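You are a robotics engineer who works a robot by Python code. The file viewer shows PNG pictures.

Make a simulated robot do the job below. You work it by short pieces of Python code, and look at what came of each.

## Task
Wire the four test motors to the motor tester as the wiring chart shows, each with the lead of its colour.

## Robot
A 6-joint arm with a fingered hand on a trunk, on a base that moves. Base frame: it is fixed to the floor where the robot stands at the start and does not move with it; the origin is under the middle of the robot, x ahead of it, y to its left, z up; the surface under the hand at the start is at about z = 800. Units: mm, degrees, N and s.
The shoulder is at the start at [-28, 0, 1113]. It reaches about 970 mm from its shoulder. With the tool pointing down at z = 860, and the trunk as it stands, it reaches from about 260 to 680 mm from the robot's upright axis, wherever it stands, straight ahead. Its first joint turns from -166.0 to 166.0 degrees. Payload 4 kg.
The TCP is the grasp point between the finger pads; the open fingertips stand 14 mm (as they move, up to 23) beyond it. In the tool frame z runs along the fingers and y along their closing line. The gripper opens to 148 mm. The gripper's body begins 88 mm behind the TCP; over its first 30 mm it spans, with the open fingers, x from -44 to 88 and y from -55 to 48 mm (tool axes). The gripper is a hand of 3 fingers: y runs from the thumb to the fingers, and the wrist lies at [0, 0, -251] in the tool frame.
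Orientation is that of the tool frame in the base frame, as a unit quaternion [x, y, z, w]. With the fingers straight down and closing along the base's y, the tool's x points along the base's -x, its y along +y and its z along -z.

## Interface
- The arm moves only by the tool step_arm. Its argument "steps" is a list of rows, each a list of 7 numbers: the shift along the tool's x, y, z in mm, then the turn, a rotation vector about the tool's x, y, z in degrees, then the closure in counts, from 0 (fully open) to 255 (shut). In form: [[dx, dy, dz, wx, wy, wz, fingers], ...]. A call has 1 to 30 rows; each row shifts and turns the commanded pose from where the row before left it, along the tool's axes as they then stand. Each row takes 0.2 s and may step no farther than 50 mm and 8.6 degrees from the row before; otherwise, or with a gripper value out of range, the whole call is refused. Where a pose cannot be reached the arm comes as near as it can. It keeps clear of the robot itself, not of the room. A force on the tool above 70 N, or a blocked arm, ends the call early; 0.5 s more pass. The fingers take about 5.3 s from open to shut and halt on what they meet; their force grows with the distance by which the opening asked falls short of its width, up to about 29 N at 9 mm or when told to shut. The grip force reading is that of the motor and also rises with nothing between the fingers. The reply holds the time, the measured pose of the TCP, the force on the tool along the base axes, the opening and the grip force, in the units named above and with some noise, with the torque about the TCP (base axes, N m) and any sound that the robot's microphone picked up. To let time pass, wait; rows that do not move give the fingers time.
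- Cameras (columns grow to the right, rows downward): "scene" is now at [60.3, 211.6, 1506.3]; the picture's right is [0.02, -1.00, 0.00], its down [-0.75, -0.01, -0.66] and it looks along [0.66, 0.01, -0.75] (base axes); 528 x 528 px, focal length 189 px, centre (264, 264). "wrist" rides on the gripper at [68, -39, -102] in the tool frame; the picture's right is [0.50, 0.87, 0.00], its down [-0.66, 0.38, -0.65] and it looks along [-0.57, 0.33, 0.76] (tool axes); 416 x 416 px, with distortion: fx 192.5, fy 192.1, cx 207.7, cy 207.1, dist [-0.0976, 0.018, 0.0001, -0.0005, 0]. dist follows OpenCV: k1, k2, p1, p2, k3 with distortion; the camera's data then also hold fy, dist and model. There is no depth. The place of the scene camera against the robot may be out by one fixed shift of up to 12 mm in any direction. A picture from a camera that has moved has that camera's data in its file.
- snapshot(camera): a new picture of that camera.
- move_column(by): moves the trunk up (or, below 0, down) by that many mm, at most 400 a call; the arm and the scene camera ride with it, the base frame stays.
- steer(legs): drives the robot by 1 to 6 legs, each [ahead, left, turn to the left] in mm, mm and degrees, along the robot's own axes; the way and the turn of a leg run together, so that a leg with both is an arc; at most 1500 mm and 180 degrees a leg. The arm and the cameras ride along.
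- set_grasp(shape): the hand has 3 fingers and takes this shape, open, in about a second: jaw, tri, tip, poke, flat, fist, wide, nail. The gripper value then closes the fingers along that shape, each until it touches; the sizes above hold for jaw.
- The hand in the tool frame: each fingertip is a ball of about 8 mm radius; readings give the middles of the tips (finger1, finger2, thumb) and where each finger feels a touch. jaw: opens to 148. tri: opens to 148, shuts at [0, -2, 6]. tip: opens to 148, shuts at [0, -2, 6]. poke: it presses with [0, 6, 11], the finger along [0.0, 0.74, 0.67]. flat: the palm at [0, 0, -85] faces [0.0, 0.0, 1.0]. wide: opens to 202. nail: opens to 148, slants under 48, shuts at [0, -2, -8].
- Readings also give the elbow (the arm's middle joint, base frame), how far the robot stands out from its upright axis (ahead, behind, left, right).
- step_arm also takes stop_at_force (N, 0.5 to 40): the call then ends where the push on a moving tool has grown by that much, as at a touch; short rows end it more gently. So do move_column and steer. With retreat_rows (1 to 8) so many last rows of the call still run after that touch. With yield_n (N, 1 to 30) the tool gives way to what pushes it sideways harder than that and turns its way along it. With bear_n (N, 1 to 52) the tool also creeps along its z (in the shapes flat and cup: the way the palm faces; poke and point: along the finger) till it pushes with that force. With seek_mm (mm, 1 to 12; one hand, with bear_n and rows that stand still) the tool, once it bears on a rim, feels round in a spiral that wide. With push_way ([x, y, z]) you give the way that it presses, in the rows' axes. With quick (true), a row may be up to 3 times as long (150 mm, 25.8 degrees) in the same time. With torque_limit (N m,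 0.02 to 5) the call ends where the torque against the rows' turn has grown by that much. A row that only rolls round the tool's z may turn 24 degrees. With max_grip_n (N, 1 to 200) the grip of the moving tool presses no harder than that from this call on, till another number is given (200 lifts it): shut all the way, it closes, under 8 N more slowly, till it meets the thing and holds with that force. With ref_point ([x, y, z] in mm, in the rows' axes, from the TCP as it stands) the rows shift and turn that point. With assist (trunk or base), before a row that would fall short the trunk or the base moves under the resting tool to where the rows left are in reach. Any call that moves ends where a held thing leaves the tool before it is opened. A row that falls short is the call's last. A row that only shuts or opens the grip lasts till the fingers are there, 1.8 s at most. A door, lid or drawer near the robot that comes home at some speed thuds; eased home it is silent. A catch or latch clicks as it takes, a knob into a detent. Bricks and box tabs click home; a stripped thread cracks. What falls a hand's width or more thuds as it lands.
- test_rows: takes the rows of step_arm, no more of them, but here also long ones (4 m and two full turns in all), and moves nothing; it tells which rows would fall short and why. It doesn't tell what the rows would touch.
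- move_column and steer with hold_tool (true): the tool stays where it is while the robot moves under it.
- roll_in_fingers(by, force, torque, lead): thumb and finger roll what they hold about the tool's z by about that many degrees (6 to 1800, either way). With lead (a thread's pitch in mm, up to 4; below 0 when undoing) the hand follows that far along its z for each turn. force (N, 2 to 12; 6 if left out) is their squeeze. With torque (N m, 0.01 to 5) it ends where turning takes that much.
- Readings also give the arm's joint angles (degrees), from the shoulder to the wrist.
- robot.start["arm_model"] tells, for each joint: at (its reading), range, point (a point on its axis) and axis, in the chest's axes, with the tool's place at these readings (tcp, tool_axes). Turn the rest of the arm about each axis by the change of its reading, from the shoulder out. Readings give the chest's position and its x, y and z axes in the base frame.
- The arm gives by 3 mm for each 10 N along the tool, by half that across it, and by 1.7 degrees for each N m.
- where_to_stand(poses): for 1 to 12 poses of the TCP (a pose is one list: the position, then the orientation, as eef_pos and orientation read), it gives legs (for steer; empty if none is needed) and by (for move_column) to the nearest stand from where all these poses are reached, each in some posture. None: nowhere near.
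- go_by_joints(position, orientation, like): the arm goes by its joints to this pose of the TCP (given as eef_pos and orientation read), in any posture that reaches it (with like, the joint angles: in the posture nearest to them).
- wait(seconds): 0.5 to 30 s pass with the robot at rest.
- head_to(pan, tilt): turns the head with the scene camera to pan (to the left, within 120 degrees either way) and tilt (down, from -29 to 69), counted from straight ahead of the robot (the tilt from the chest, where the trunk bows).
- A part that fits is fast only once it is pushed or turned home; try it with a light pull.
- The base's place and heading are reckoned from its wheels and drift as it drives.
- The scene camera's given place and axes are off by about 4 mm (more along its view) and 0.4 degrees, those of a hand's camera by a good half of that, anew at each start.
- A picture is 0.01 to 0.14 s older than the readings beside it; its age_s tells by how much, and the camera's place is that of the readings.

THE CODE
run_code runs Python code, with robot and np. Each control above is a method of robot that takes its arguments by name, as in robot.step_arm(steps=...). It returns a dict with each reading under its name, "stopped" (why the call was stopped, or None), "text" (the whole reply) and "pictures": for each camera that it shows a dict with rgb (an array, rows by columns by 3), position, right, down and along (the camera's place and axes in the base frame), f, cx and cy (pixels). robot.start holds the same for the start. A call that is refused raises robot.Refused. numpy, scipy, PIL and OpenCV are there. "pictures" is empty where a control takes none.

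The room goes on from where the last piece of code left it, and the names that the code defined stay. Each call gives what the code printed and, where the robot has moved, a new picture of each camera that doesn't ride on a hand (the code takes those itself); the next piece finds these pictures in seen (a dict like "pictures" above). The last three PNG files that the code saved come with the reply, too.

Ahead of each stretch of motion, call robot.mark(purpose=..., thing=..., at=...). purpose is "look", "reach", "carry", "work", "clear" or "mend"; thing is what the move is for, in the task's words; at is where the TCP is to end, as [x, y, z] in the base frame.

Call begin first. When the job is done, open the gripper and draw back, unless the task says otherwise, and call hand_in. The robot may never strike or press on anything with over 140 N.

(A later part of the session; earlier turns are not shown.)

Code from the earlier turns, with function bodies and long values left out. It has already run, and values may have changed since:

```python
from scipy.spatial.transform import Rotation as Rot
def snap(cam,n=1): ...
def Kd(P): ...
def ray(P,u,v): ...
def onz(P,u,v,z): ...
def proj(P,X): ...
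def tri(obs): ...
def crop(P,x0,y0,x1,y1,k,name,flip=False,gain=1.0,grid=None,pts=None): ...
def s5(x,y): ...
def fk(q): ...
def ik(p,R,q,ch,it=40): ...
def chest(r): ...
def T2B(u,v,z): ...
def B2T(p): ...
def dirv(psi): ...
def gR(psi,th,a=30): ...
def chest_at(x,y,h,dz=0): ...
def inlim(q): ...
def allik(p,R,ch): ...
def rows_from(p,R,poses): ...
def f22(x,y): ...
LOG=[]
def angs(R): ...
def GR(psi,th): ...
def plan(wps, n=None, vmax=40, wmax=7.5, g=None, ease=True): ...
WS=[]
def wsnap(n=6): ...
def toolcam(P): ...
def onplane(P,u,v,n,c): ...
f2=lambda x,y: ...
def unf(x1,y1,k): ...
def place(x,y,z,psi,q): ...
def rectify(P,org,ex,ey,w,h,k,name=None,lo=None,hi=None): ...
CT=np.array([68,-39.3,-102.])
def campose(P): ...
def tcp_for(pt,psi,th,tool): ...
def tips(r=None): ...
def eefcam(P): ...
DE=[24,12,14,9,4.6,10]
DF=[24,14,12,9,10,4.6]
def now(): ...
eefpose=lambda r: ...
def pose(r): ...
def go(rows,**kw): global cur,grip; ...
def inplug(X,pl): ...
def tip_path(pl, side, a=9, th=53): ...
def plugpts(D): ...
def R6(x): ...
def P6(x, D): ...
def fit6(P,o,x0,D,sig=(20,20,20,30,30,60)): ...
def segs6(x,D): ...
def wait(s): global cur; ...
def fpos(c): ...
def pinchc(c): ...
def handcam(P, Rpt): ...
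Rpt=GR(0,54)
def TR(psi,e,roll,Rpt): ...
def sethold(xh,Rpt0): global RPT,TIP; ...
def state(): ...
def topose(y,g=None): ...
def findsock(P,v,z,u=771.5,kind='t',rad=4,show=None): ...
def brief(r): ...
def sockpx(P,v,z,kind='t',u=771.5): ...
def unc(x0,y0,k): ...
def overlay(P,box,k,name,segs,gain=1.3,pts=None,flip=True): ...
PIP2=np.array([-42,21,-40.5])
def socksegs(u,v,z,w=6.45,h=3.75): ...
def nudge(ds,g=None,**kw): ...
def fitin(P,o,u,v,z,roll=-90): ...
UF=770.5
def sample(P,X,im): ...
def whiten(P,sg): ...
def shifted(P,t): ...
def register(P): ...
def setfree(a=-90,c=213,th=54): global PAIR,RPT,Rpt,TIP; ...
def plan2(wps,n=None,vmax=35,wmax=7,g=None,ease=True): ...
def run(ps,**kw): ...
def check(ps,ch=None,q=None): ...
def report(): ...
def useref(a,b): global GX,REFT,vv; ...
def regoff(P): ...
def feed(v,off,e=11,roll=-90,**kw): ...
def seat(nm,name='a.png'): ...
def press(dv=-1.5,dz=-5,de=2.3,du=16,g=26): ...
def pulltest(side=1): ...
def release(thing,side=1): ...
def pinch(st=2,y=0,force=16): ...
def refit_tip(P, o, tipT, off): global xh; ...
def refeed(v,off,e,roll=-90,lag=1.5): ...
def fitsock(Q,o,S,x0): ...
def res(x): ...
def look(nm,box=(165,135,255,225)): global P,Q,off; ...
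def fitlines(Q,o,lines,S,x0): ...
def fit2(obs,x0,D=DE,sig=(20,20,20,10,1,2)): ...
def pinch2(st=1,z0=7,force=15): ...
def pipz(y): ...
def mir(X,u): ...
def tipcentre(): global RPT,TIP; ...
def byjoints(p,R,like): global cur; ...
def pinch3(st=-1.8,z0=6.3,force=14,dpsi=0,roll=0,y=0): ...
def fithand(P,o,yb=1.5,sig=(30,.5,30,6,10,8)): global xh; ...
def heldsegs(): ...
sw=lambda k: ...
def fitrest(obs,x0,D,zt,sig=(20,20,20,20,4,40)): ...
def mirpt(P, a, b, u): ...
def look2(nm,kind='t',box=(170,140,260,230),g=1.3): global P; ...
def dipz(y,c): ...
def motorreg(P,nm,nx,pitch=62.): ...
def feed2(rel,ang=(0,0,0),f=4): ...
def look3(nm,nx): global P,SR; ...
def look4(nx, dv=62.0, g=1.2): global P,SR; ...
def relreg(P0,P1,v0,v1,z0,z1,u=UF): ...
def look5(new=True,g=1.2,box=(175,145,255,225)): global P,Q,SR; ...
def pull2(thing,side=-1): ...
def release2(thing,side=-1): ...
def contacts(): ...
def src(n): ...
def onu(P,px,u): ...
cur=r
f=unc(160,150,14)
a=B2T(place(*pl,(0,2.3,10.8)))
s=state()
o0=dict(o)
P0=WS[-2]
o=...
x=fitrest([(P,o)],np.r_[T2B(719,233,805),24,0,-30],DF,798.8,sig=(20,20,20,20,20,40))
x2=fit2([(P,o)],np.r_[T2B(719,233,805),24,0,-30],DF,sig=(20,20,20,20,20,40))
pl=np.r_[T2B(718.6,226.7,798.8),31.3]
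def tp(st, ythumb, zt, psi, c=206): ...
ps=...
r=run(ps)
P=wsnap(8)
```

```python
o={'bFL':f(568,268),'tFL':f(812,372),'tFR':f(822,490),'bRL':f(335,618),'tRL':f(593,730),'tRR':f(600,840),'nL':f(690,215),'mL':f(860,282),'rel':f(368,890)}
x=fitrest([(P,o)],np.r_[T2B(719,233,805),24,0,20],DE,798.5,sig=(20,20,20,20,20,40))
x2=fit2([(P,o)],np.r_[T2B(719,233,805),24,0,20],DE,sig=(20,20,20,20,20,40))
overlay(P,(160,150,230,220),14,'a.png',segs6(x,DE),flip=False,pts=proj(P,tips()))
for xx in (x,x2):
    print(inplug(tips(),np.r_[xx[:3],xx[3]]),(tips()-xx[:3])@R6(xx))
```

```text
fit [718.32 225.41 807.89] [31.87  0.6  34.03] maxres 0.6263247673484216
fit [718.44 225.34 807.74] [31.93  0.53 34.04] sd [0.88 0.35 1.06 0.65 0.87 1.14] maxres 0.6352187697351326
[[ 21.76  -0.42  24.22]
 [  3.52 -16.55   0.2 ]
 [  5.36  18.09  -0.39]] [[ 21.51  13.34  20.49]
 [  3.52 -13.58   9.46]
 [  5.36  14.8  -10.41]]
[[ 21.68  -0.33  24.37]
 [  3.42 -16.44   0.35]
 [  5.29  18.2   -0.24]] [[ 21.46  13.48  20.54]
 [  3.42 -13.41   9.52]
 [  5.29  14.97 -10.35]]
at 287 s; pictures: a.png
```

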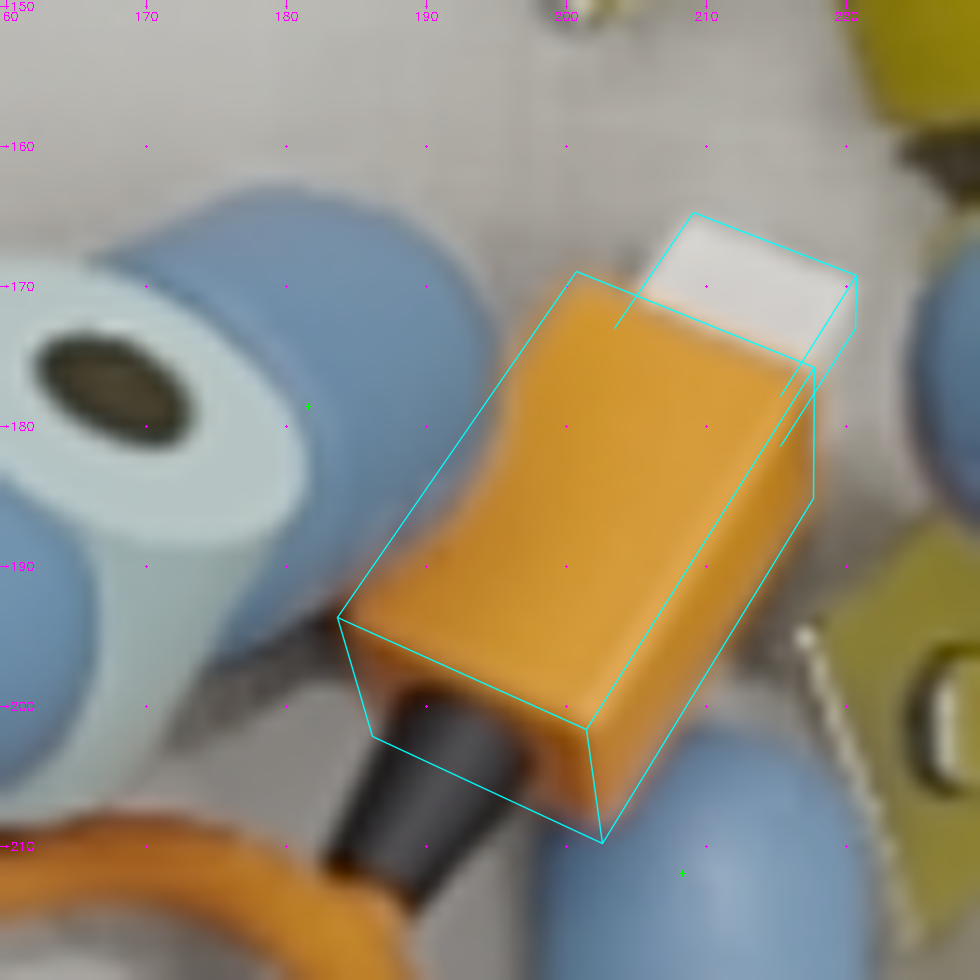

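```python
pl=np.r_[T2B(718.4,225.4,798.5),31.9]
ps=[tp(4.5,17.5,14,29,214),tp(3.5,14.5,19,29.5,214),tp(3,10,20,29.5,214),tp(3,10,17,29.5,214),tp(3,11,14.3,29.5,214),tp(3,12.3,12,29.5,214),tp(3,13.6,10.3,29.5,214)]
check(ps);r=run(ps);report();print(r['fingertips'])
P=wsnap(8);crop(P,160,150,230,220,14,'a.png',gain=1.4,grid=5);crop(P,110,150,260,330,5,'b.png',gain=1.4,grid=10)
```

```text
n 7 qmin [  1.  42. 135.  -7. -60.  59.] qmax [  3.  43. 135.  -5. -59.  60.] dq 1.0 step 5.9 0.50
t 288.8 state [722.06 223.66 810.23  29.44   0.13  -0.08] F [-0.34 -0.64 -0.2 ] M [-0.02 -0.01 -0.01] gap 24.4 0.0 stop None []
tips [[21.0, -4.1, 36.2], [3.0, -20.5, 12.1], [4.3, 14.2, 11.6]] F [-0.5 -0.5 -0.2]
[[17.0, 10.4, 6.1], [-17.2, 10.4, 6.3], [-0.3, -19.9, 6.5]]
at 289 s; pictures: scene, a.png, b.png
```

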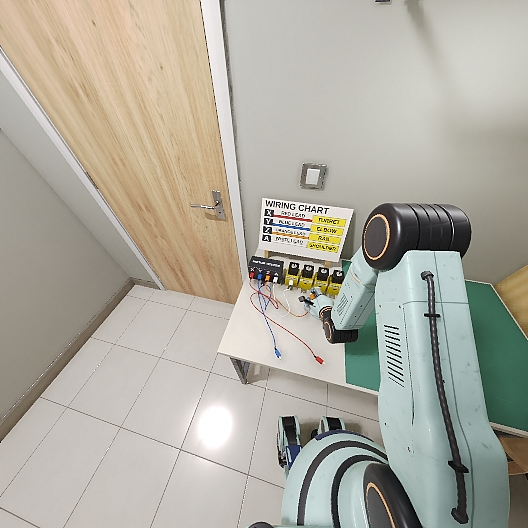

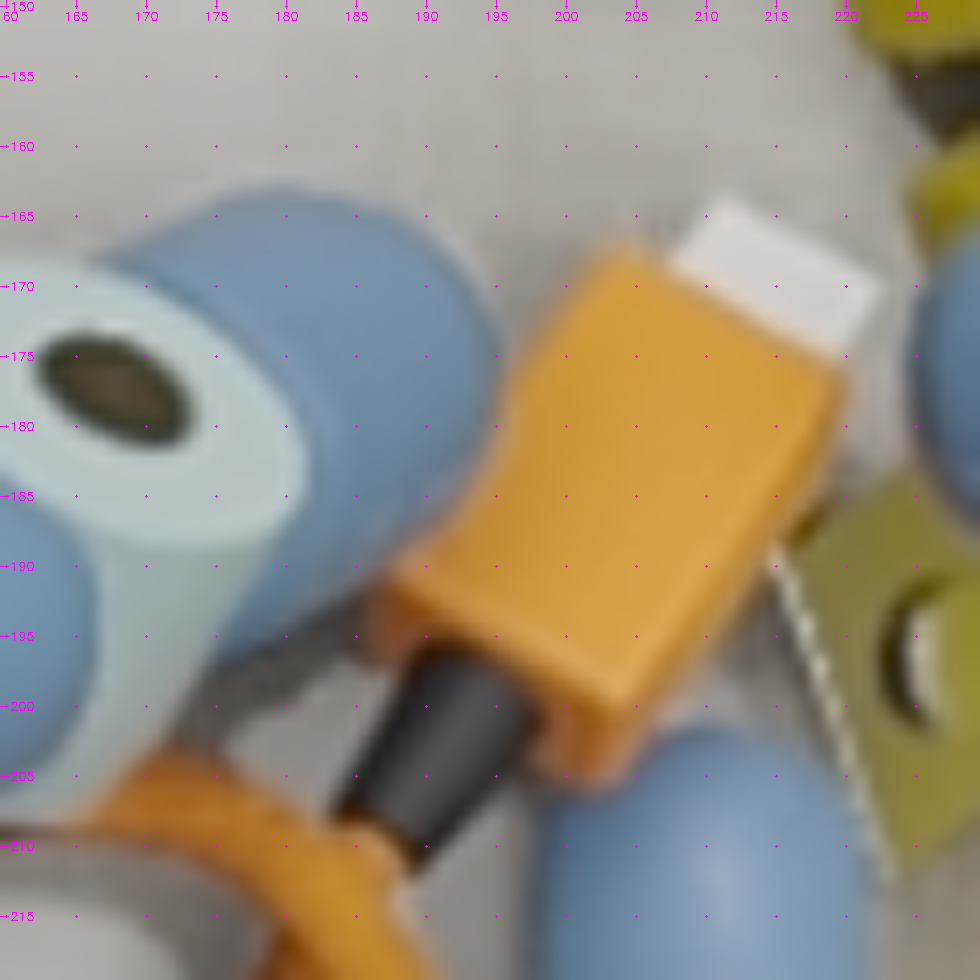

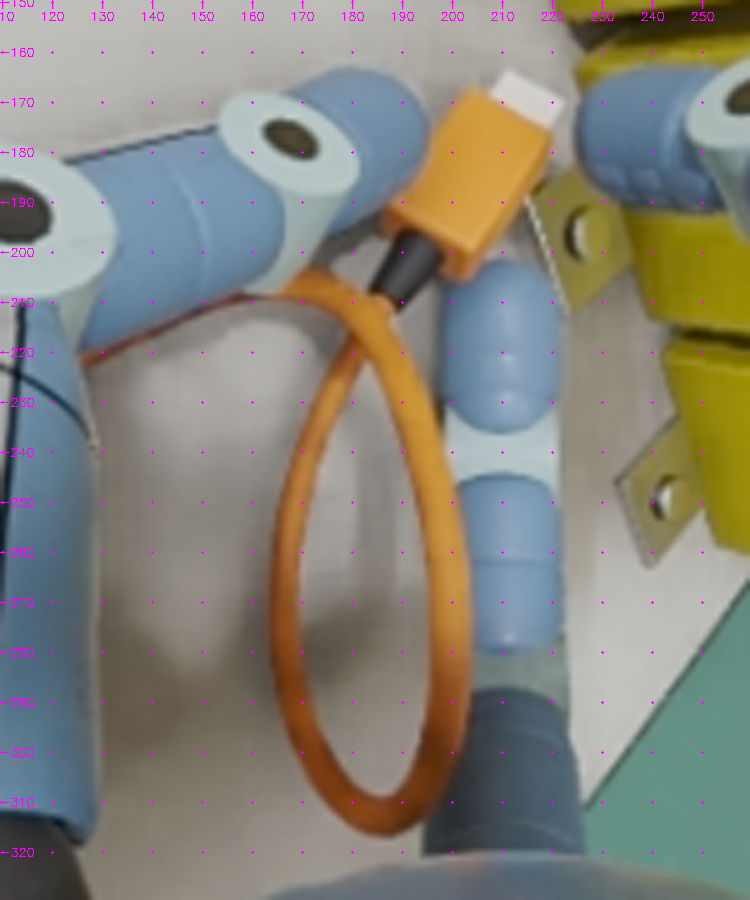

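```python
o={'bFL':f(618,235),'tFL':f(850,365),'bRL':f(375,562),'tRL':f(620,702),'tRR':f(595,805),'bRR':f(362,655),'nL':f(720,192),'mL':f(882,282),'rel':f(372,845)}
x=fitrest([(P,o)],np.r_[T2B(719,233,805),24,0,20],DE,798.5,sig=(20,20,20,20,20,40))
x2=fit2([(P,o)],np.r_[T2B(719,233,805),24,0,20],DE,sig=(20,20,20,20,20,40))
overlay(P,(160,150,230,220),14,'a.png',segs6(x,DE),flip=False,pts=proj(P,tips()))
for xx in (x,x2):
    print(inplug(tips(),np.r_[xx[:3],xx[3]]),(tips()-xx[:3])@R6(xx))
```

```text
fit [722.53 222.01 808.08] [30.16  0.48 45.82] maxres 0.8992047095908049
fit [721.24 222.78 809.78] [29.57  1.22 45.65] sd [0.83 0.31 1.   0.63 0.83 1.11] maxres 1.0915412871172236
[[ 18.25   1.01  26.57]
 [  0.74 -15.9    2.55]
 [  1.03  18.79   1.97]] [[ 18.03  19.87  17.9 ]
 [  0.72  -9.25  13.19]
 [  1.01  14.51 -12.09]]
[[ 19.24   0.08  24.87]
 [  1.9  -17.01   0.85]
 [  1.84  17.68   0.27]] [[ 18.71  18.13  17.6 ]
 [  1.88 -11.25  12.79]
 [  1.83  12.58 -12.43]]
at 289 s; pictures: a.png
```

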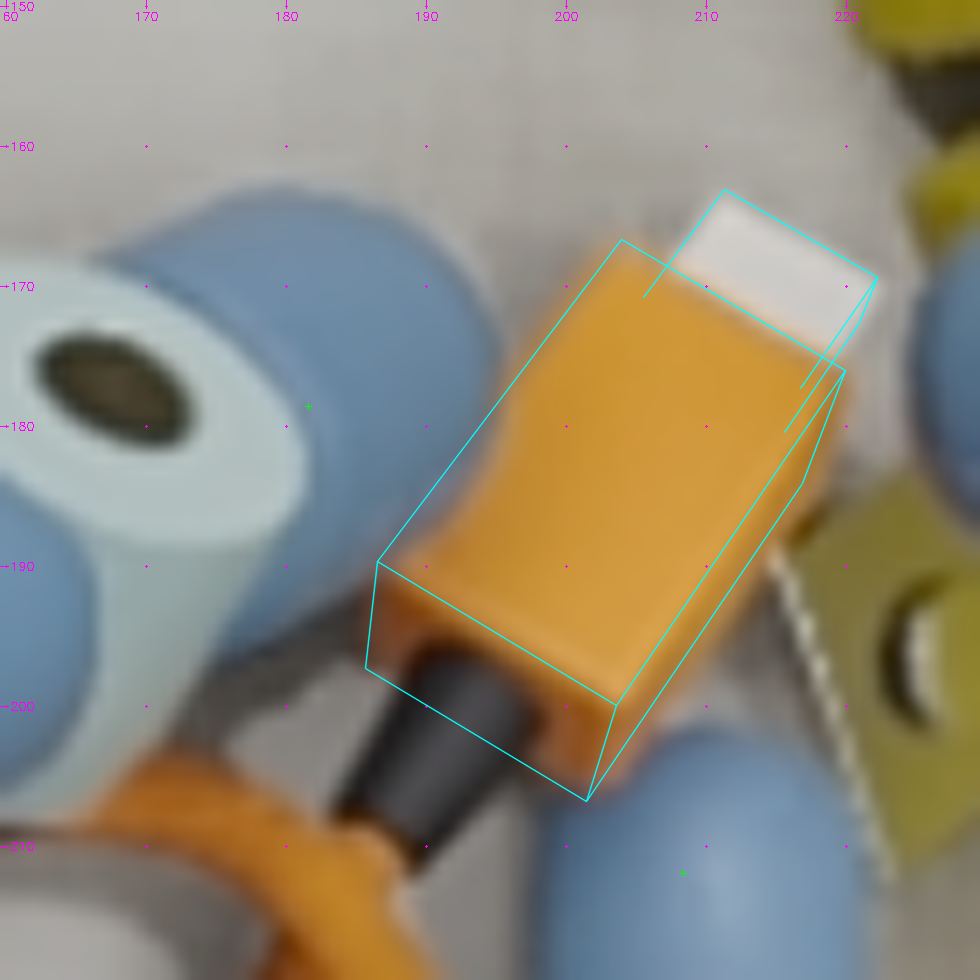

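```python
pl=np.r_[T2B(722.2,222.2,798.5),30]
s=state()
ps=[topose(s+d,g) for d,g in [((0,0,-1.3,0,-2,1),214),((0,0,-2.2,.3,-3,2),220),((0,0,-2.6,.3,-3,2),226),((0,0,-2.6,.3,-3,2),255),((0,0,-2.6,.3,-3,2),255)]]
check(ps);r=run(ps,max_grip_n=9);report();print(r['fingertips'],[B2T(t) for t in tips()])
def lat(r=None):
    r=r or cur;T=np.array(r['fingertips']);t=r.get('touch') or [None]*3
    d=[np.array([.866,.5]),np.array([-.866,.5]),np.array([0,-1])]
    print('gap',r['finger_gap'],'g',r['finger_force'],'r',[round(float(T[k,:2]@d[k]),1) for k in range(3)],'lat',[round(float(d[k][0]*T[k,1]-d[k][1]*T[k,0]),1) for k in range(3)],'z',T[:,2].tolist(),''.join('x' if q else '-' for q in t),'pair',np.linalg.norm(T[1]-T[2]).round(1))
lat()
P=wsnap(8);crop(P,165,145,235,215,14,'a.png',gain=1.4,grid=5)
```

```text
n 5 qmin [  2.  44. 135.  -9. -65.  60.] qmax [  3.  45. 135.  -8. -64.  61.] dq 2.0 step 1.3 2.24
t 290.7 state [723.11 224.28 806.11  29.99  -3.23   1.98] F [-0.1  -0.01  0.1 ] M [ 0.03 -0.02 -0.02] gap 13.9 6.2 stop None []
tips [[6.9, 1.6, 24.4], [5.0, -9.2, 14.6], [3.3, 12.7, 12.2]] F [ 1.2  0.5 -0.2]
  touch 0 [ 6.9 -0.4 18.5] rel [ 0.  -2.1 -5.9]
  touch 1 [ 3.9 -3.8 14.6] rel [-1.1  5.5  0. ]
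  touch 2 [ 2.2  8.8 12.1] rel [-1.1 -3.9 -0.2]
[[5.9, 2.8, 1.2], [-7.5, 8.0, 4.7], [0.4, -12.7, 5.0]] [array([728.22, 225.89, 822.94]), array([729.76, 214.96, 813.09]), array([721.37, 235.33, 810.73])]
gap 13.9 g 6.2 r [6.5, 10.5, 12.7] lat [-0.5, -3.2, 0.4] z [1.2, 4.7, 5.0] xxx pair 22.2
at 291 s; pictures: scene, a.png
```

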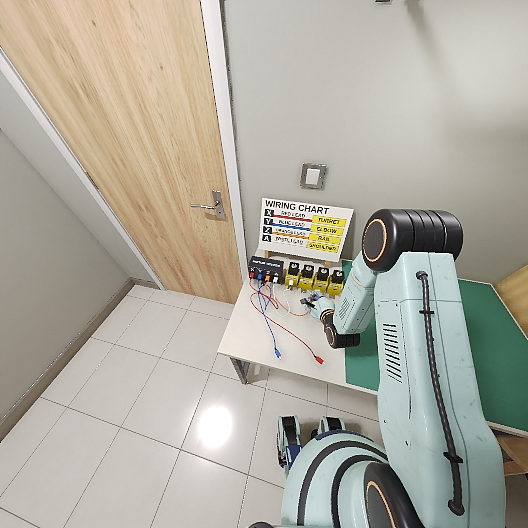

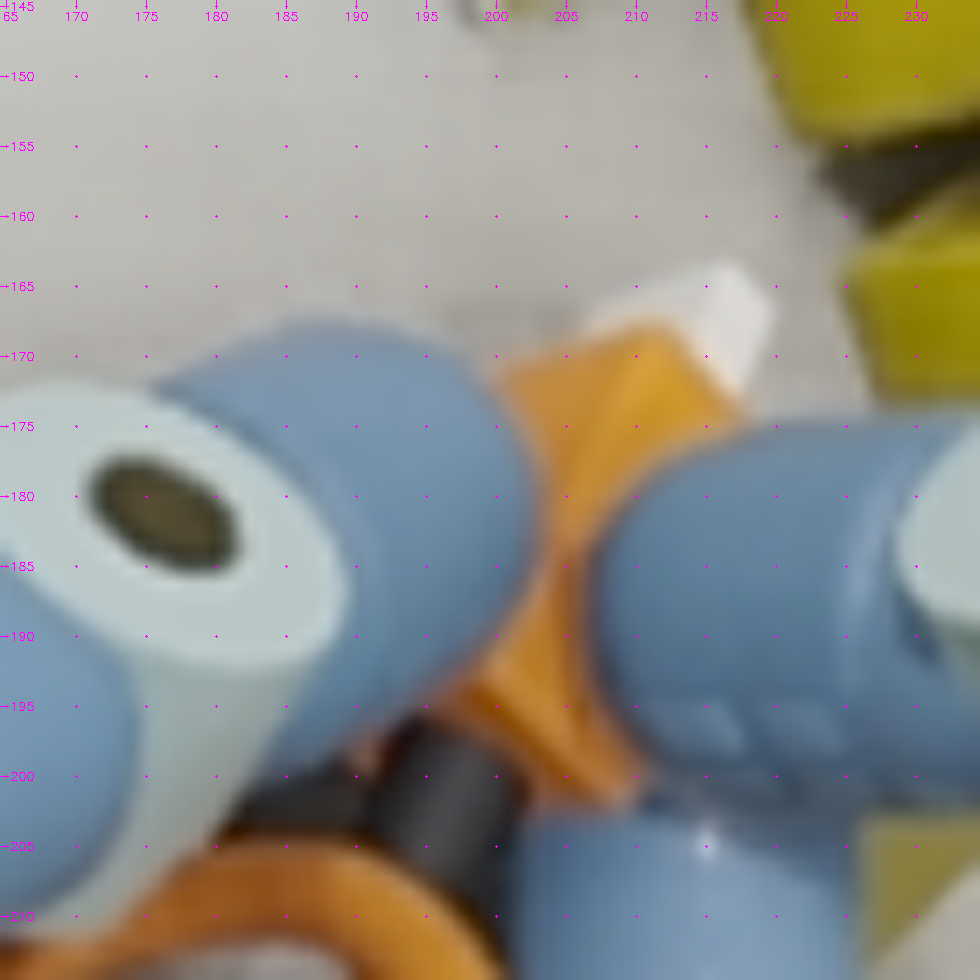

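```python
f=unc(165,145,14);DH=DE
o={'tFL':f(655,315),'tRL':f(472,675),'tRR':f(625,815),'mL':f(735,255),'mR':f(780,305),'nL':f(622,288)}
for yb in (1.5,-1.5,0):
    fithand(P,o,yb=yb,sig=(30,.5,30,10,10,15));contacts();print(state())
overlay(P,(165,145,235,215),14,'a.png',heldsegs(),flip=False)
crop(P,0,0,416,416,2,'b.png',gain=1.2)
```

```text
fit [-4.23  0.82 -7.1   3.65  7.53 -6.38] sd [0.5  0.46 0.75 0.52 0.58 1.39] maxres 1.0448838128755824
tips [[4.8, 0.5, 4.6], [2.3, -10.7, -4.8], [0.5, 11.2, -7.8]] touch [[4.5, -1.7, -1.3], [1.3, -5.2, -4.9], [-0.6, 7.3, -7.8]]
in plug: tips [[8.4, -2.9, 13.6], [6.4, -12.8, 2.8], [6.4, 9.4, 2.2]] touch [[8.7, -4.5, 7.6], [5.7, -7.3, 3.2], [5.1, 5.6, 1.6]]
[750.6  236.24 808.4   33.88   4.18  -4.61]
fit [ -1.81  -1.73 -10.61   5.1    6.09  -6.64] sd [0.51 0.46 0.77 0.54 0.62 1.45] maxres 0.7175650149102069
tips [[4.8, 0.5, 4.6], [2.3, -10.7, -4.8], [0.5, 11.2, -7.8]] touch [[4.5, -1.7, -1.3], [1.3, -5.2, -4.9], [-0.6, 7.3, -7.8]]
in plug: tips [[6.1, -0.8, 16.9], [3.7, -10.6, 6.1], [4.1, 11.6, 5.7]] touch [[6.2, -2.4, 10.8], [3.1, -5.1, 6.6], [2.7, 7.8, 5.1]]
[753.57 235.5  805.79  35.28   2.7   -4.95]
fit [-3.03 -0.45 -8.85  4.37  6.82 -6.51] sd [0.51 0.46 0.76 0.53 0.6  1.42] maxres 0.8800593590184747
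tips [[4.8, 0.5, 4.6], [2.3, -10.7, -4.8], [0.5, 11.2, -7.8]] touch [[4.5, -1.7, -1.3], [1.3, -5.2, -4.9], [-0.6, 7.3, -7.8]]
in plug: tips [[7.2, -1.9, 15.3], [5.0, -11.7, 4.4], [5.2, 10.5, 3.9]] touch [[7.4, -3.4, 9.2], [4.4, -6.2, 4.8], [3.9, 6.7, 3.3]]
[752.08 235.87 807.1   34.57   3.45  -4.78]
at 291 s; pictures: a.png, b.png
```

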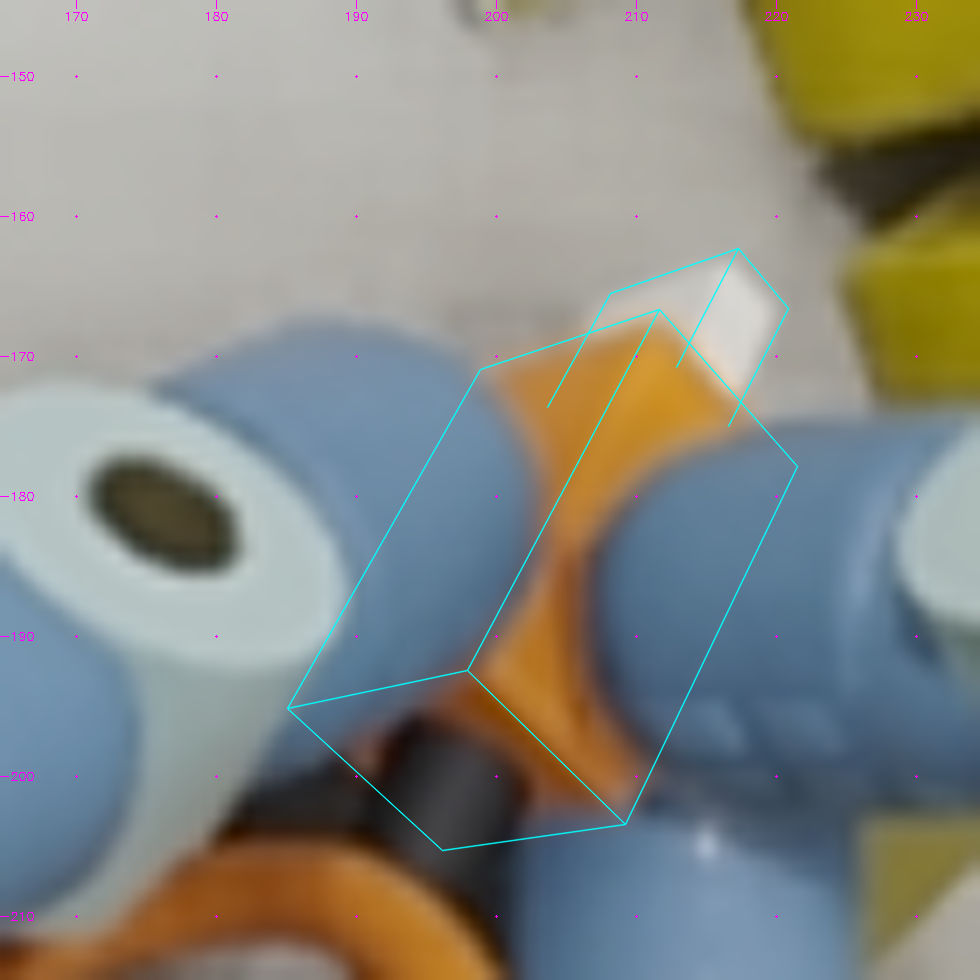

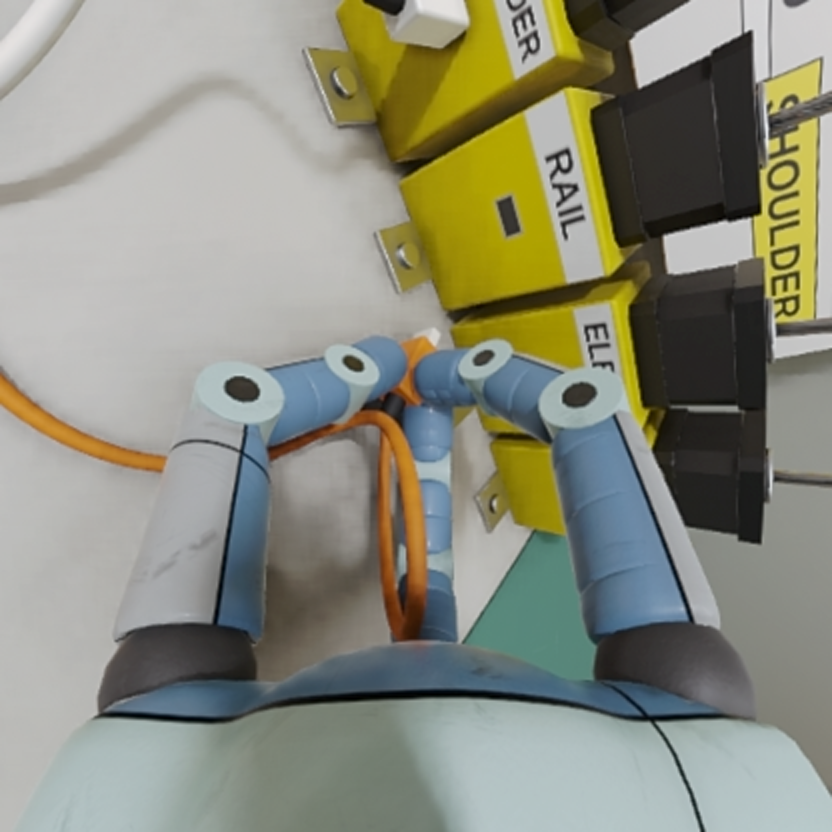

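```python
fithand(P,o,yb=.8,sig=(30,.5,30,10,10,15));print(state())
for e_,ro in ((10,90),(7,88),(5,87),(3,86)):
    p,R,_=topose([UF,264,841,12,e_,ro]);print(e_,ro,'wrist',B2T(p-251*R[:,2]),'pip',pipz([UF,264,841,12,e_,ro]))
for i in (110,112,113,114):
    p,R=pose(LOG[i]);print(i,'wrist',B2T(p-251*R[:,2]),'pip',B2T(p+R@PIP2))
wps=[[747,237,822,32,6,-1],[740,243,848,26,13,18],[740,253,866,19,17,50],[749,262,860,13,11,80],[UF-11,264,845.5,12,7,88]]
ps=plan2(wps,g=255,vmax=20,wmax=7);check(ps)
for p,R,g in ps[::2]: print(B2T(p).round(),'wrist',B2T(p-251*R[:,2]).round(),'pip',B2T(p+R@PIP2).round(),'cam',B2T(p+R@CT).round())
```

```text
fit [-3.67  0.23 -7.91  3.98  7.2  -6.44] sd [0.51 0.46 0.76 0.53 0.59 1.4 ] maxres 0.9676749556451796
tips [[4.8, 0.5, 4.6], [2.3, -10.7, -4.8], [0.5, 11.2, -7.8]] touch [[4.5, -1.7, -1.3], [1.3, -5.2, -4.9], [-0.6, 7.3, -7.8]]
[751.29 236.06 807.8   34.2    3.84  -4.69]
10 90 wrist [524.3  133.99 883.44] pip [684.47 263.28 819.05]
7 88 wrist [522.96 134.04 875.  ] pip [685.74 262.   814.63]
5 87 wrist [522.13 134.12 868.6 ] pip [686.71 261.36 811.73]
3 86 wrist [521.43 134.24 862.18] pip [687.79 260.73 808.87]
110 wrist [528.2  189.6  877.46] pip [688.86 318.59 813.73]
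112 wrist [528.83 190.34 880.86] pip [686.66 319.5  810.69]
113 wrist [532.29 188.87 881.32] pip [690.1  318.11 811.24]
114 wrist [526.58 209.2  878.49] pip [697.85 321.4  810.7 ]
n 17 qmin [  2.  32. 130. -30. -99.  63.] qmax [  8.  59. 138.  -9. -47. 154.] dq 9.0 step 12.3 6.90
[722. 225. 825.] wrist [525. 156. 965.] pip [688. 173. 824.] cam [644. 266. 918.]
[716. 228. 848.] wrist [ 532.  158. 1003.] pip [677. 181. 845.] cam [654. 263. 955.]
[714. 233. 862.] wrist [ 541.  151. 1025.] pip [669. 190. 856.] cam [668. 252. 981.]
[714. 237. 872.] wrist [ 545.  140. 1031.] pip [665. 200. 862.] cam [679. 236. 996.]
[714. 240. 879.] wrist [ 543.  131. 1026.] pip [660. 212. 865.] cam [ 685.  218. 1002.]
[713. 245. 878.] wrist [ 533.  125. 1005.] pip [657. 226. 860.] cam [684. 199. 995.]
[715. 249. 873.] wrist [519. 125. 969.] pip [658. 241. 851.] cam [677. 184. 977.]
[721. 254. 864.] wrist [510. 130. 921.] pip [664. 255. 838.] cam [671. 171. 949.]
[729. 256. 848.] wrist [512. 134. 879.] pip [675. 262. 819.] cam [672. 166. 921.]
at 291 s; pictures: none, as the robot has not moved
```

```python
wps=[[747,237,822,32,6,-1],[742,243,844,26,11,18],[742,253,859,19,14,50],[750,262,856,13,10,79],[UF-11,264,845.5,12,6.5,87.5]]
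ps=plan2(wps,g=255,vmax=20,wmax=7);check(ps)
robot.mark(purpose='carry',thing='orange lead, plug to RAIL motor',at=ps[-1][0].tolist())
r=run(ps,max_grip_n=12);lat();print(r['joint angles'])
P=wsnap(8);crop(P,165,145,235,215,14,'a.png',gain=1.2,grid=5);crop(P,0,0,416,416,2,'b.png',gain=1.2)
```

```text
n 17 qmin [  3.  35. 130. -28. -99.  63.] qmax [  8.  59. 137.  -9. -52. 153.] dq 8.0 step 11.8 6.75
t 294.6 state [758.09 262.36 846.23  11.93   6.56  87.6 ] F [-0.29  0.57 -0.1 ] M [0.02 0.02 0.  ] gap 12.6 8.7 stop None []
gap 12.6 g 8.7 r [6.3, 10.5, 13.7] lat [-0.4, -3.2, 0.0] z [1.5, 4.7, 5.4] xxx pair 23.0
[6.1, 59.3, 0.0, 130.0, -23.1, -99.4, 153.1]
at 295 s; pictures: scene, a.png, b.png
```

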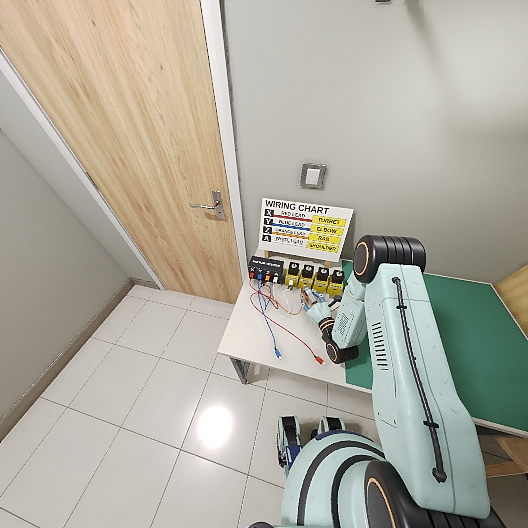

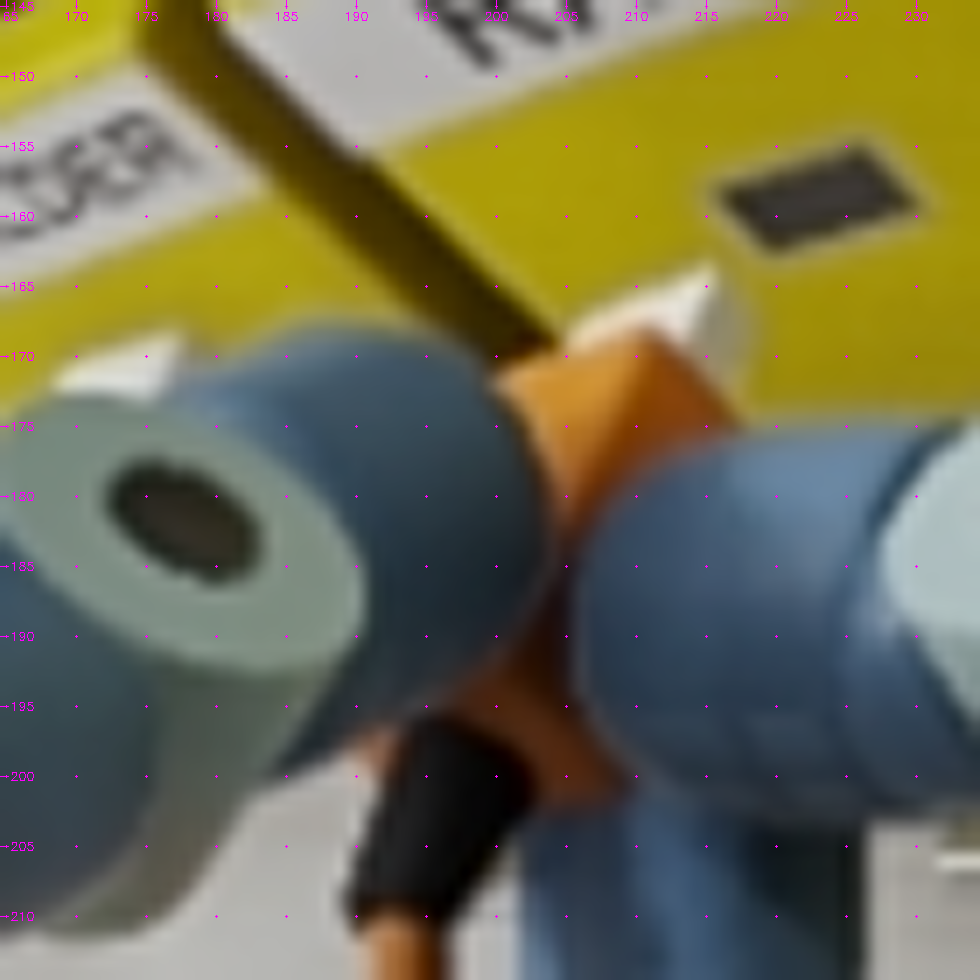

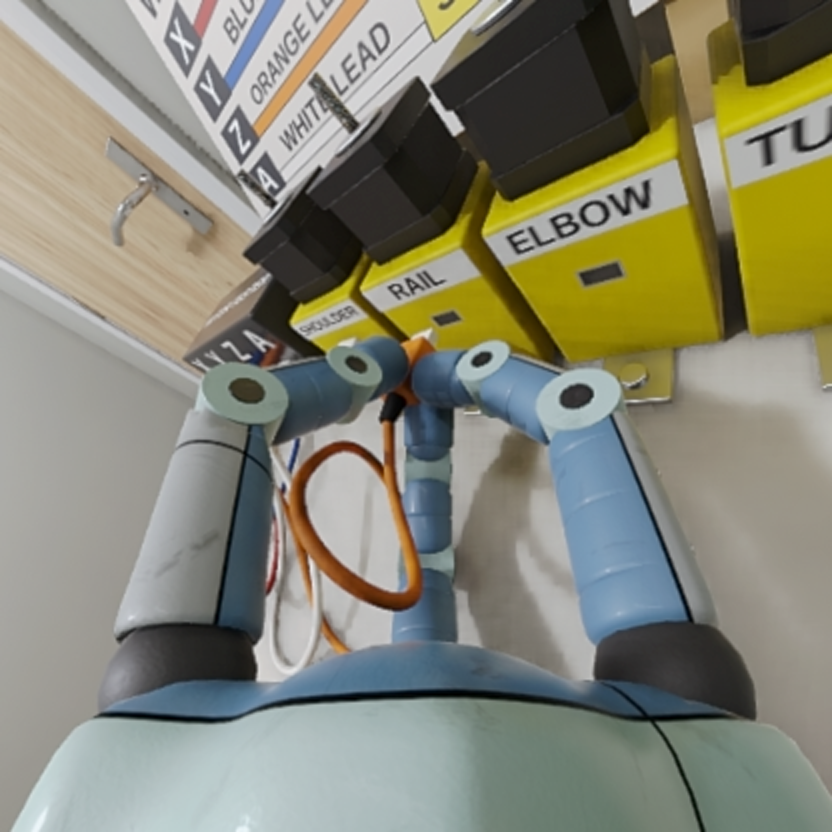

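```python
SR=motorreg(P,'RAIL','EL')
o={'tFL':f(648,320),'tRL':f(470,678),'tRR':f(622,815),'mL':f(720,257),'mR':f(762,310),'nL':f(610,292),'rel':f(393,918)}
fithand(P,o,yb=.8,sig=(30,.5,30,10,10,15));contacts();print(state(),state()[:3]-SR)
overlay(P,(165,145,235,215),14,'a.png',heldsegs()+socksegs(*SR),flip=False)
```

```text
motorreg [771.26 263.57 839.76 201.57 839.26   0.92   0.96] [60.27 62.77]
fit [-3.25 -0.21 -8.34  4.13  9.19 -6.17] sd [0.44 0.44 0.68 0.49 0.55 1.3 ] maxres 1.2375416207027854
tips [[4.9, 0.4, 4.2], [2.3, -10.7, -4.8], [0.3, 11.9, -8.7]] touch [[7.0, -2.4, -3.0], [1.1, -6.0, -5.1], [1.5, 5.2, -8.4]]
in plug: tips [[7.0, -2.1, 14.8], [5.1, -11.9, 4.2], [5.4, 11.1, 2.7]] touch [[10.0, -4.2, 7.7], [4.3, -7.1, 4.3], [6.1, 4.4, 2.4]]
[758.48 263.9  845.9   13.92   6.28  88.07] [-12.78   0.33   6.15]
at 295 s; pictures: a.png
```

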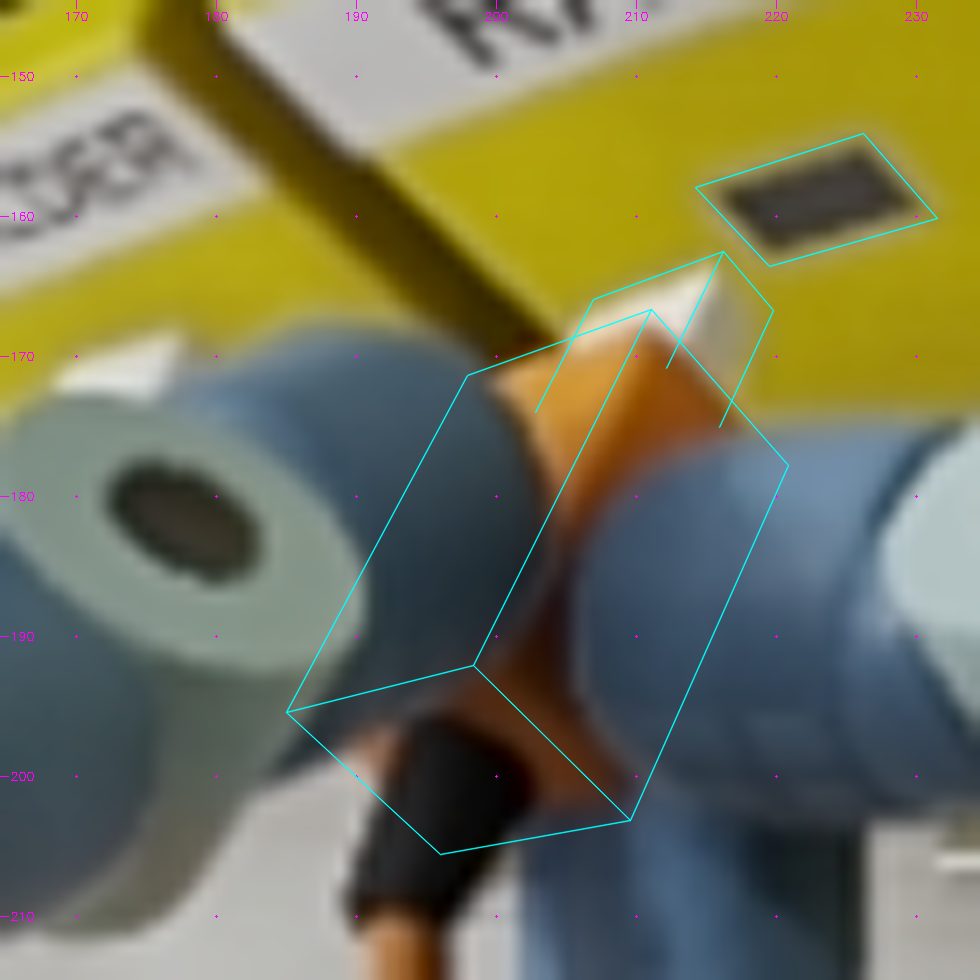

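```python
SR0=SR.copy();Pref=P;VR=(-88,24);RL=90
robot.mark(purpose='work',thing='orange lead, plug into RAIL motor',at=topose([*(SR+[9,0,0]),12,5,88])[0].tolist())
r=feed2([-12.5,.6,5.8],(-2,-1,0))
look5();lat();print(state())
overlay(P,(175,150,235,210),16,'b.png',segs6([*T2B(*(SR-[31,0,0])),12,0,90],DH),flip=False,gain=1.2)
```

```text
t 296.4 state [771.4  263.32 840.57  12.03   5.28  87.81] F [-1.7  -0.76  0.1 ] M [ 0.02 -0.    0.02] gap 12.1 11.7 stop stopped in row 6: the force on the tool changed by as much as was asked; the commanded pose now lies on the row's line, as far along as the tool got []
relreg [ 0.03 -0.55 -0.36] rms 0.10
state [ 0.17 -0.79  0.45] tips [[-27.1, -12.9, 1.2], [-29.5, -4.3, -8.0], [-27.2, -2.0, 14.8]] [[3.9, 2.9, 2.0], [-7.5, 8.0, 4.7], [0.0, -13.7, 5.4]] [[-0.9, 4.2, 7.6], [-5.6, 3.6, 4.4], [-1.9, -7.4, 5.8]] pip [-84.37  -1.85 -27.7 ]
gap 12.1 g 11.7 r [4.8, 10.5, 13.7] lat [0.6, -3.2, 0.0] z [2.0, 4.7, 5.4] xxx pair 23.0
[771.4  263.32 840.57  12.03   5.28  87.81]
at 296 s; pictures: scene, a.png, b.png
```

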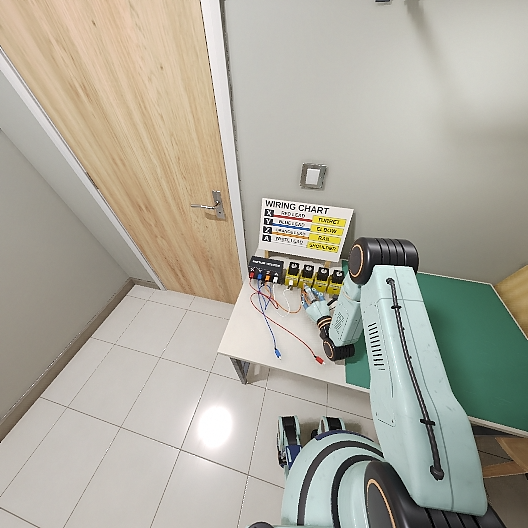

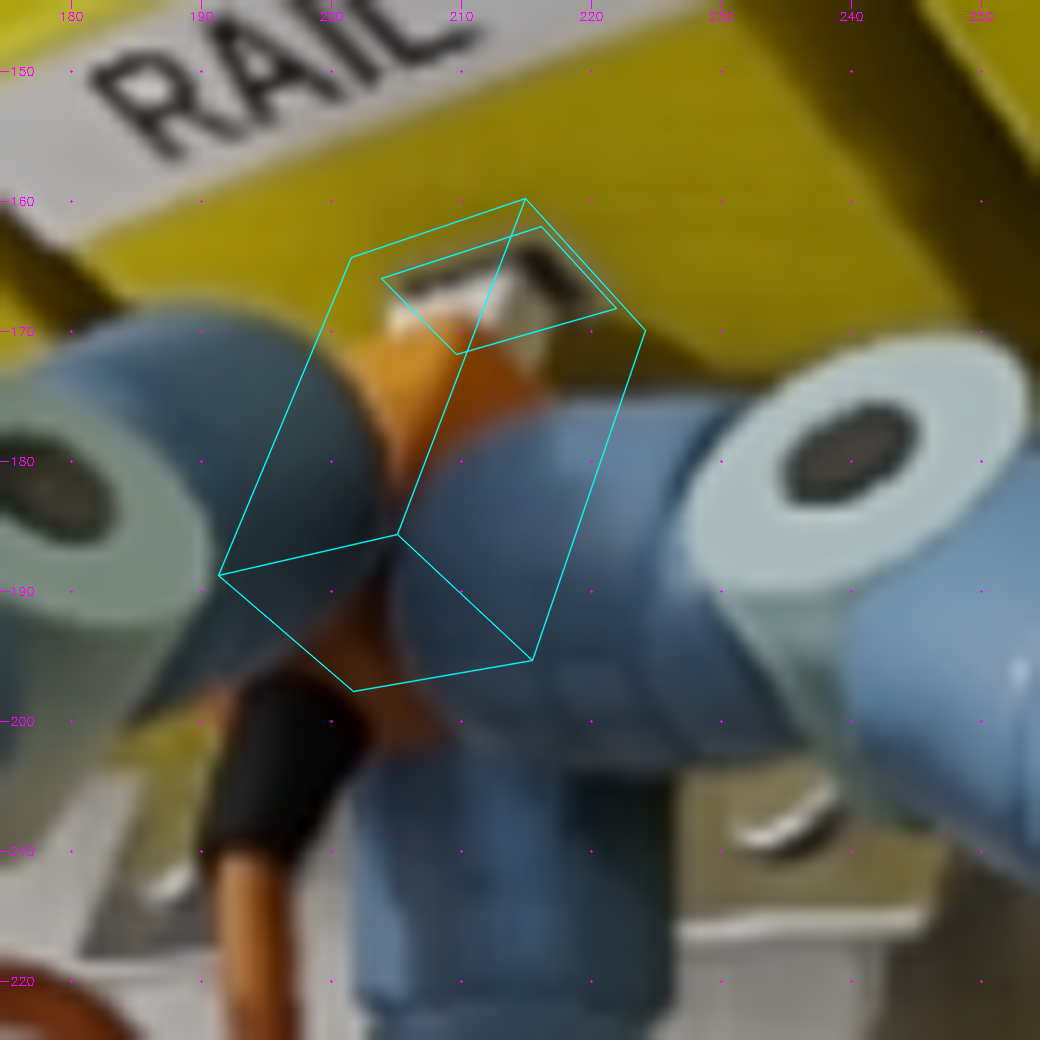

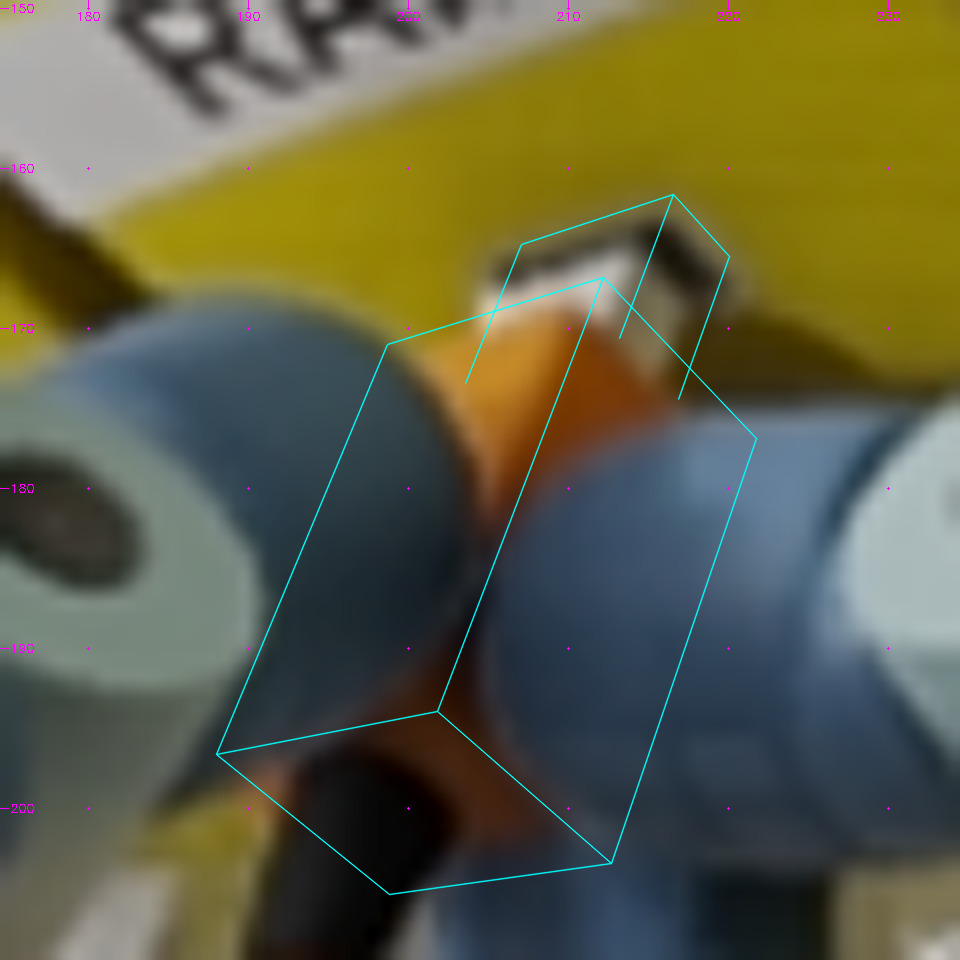

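```python
crop(P,195,152,230,187,28,'a.png',gain=1.2,grid=5)
f=unc(175,150,16)
for k,q in (('mL',(637,255)),('nL',(478,297)),('mR',(680,315))): print(k,onu(P,f(*q),SR[0])-SR)
```

```text
mL [ 0.   -2.47  1.05]
nL [0.   7.8  1.53]
mR [ 0.   -1.82 -3.31]
at 296 s; pictures: a.png
```

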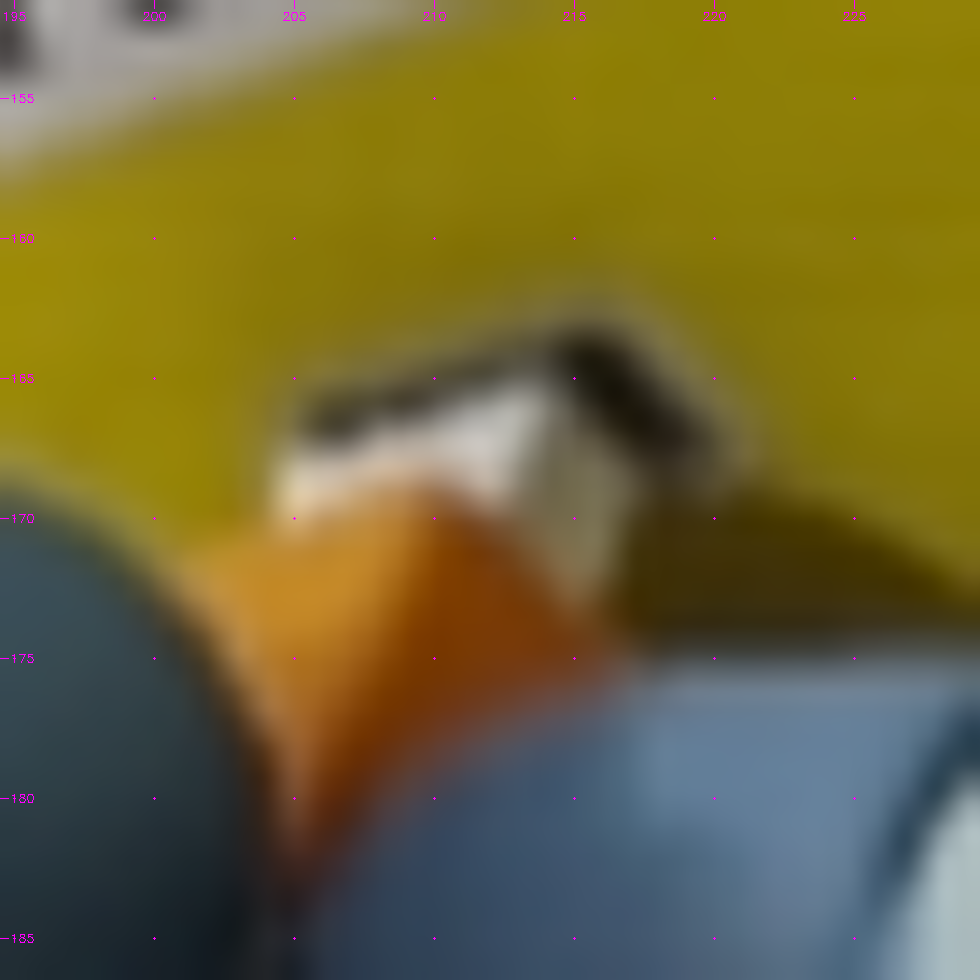

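```python
r=nudge([(-1.8,-.5,.2,-.5),(-2,-2.4,.8,-2.5),(-1,-3,.9,-3)])
r=nudge([(1.5,0,0),(3,0,0),(4.5,0,-.2),(6,0,-.4)],stop_at_force=4)
look5();lat();print(state())
overlay(P,(175,150,235,210),16,'b.png',segs6([*T2B(*(SR-[31,0,0])),12,0,90],DH),flip=False,gain=1.2)
```

```text
t 297.3 state [769.93 261.1  840.63   8.78   5.22  87.73] F [-0.87  1.21  0.4 ] M [-0.03  0.03  0.01] gap 12.1 8.3 stop None []
t 298.6 state [771.91 260.55 841.73   8.78   5.2   87.7 ] F [-1.48 -0.71  1.2 ] M [ 0.01  0.01 -0.01] gap 9.9 12.0 stop stopped in row 4: the force on the tool changed by as much as was asked; the commanded pose now lies on the row's line, as far along as the tool got []
relreg [ 0.54 -0.85 -0.49] rms 0.10
state [ 1.19 -3.87  1.48] tips [[-26.4, -14.7, 2.0], [-29.4, -5.4, -7.9], [-25.8, -3.5, 15.7]] [[4.2, 3.3, 2.2], [-8.4, 8.7, 4.3], [0.2, -13.6, 5.7]] [[-2.1, 3.4, 7.4], [-6.5, 4.7, 3.7], [-1.9, -8.1, 6.4]] pip [-83.24  -0.2  -26.79]
gap 9.9 g 12.0 r [5.3, 11.6, 13.6] lat [0.8, -3.3, 0.2] z [2.2, 4.3, 5.7] xxx pair 23.9
[771.91 260.55 841.73   8.78   5.2   87.7 ]
at 299 s; pictures: scene, a.png, b.png
```

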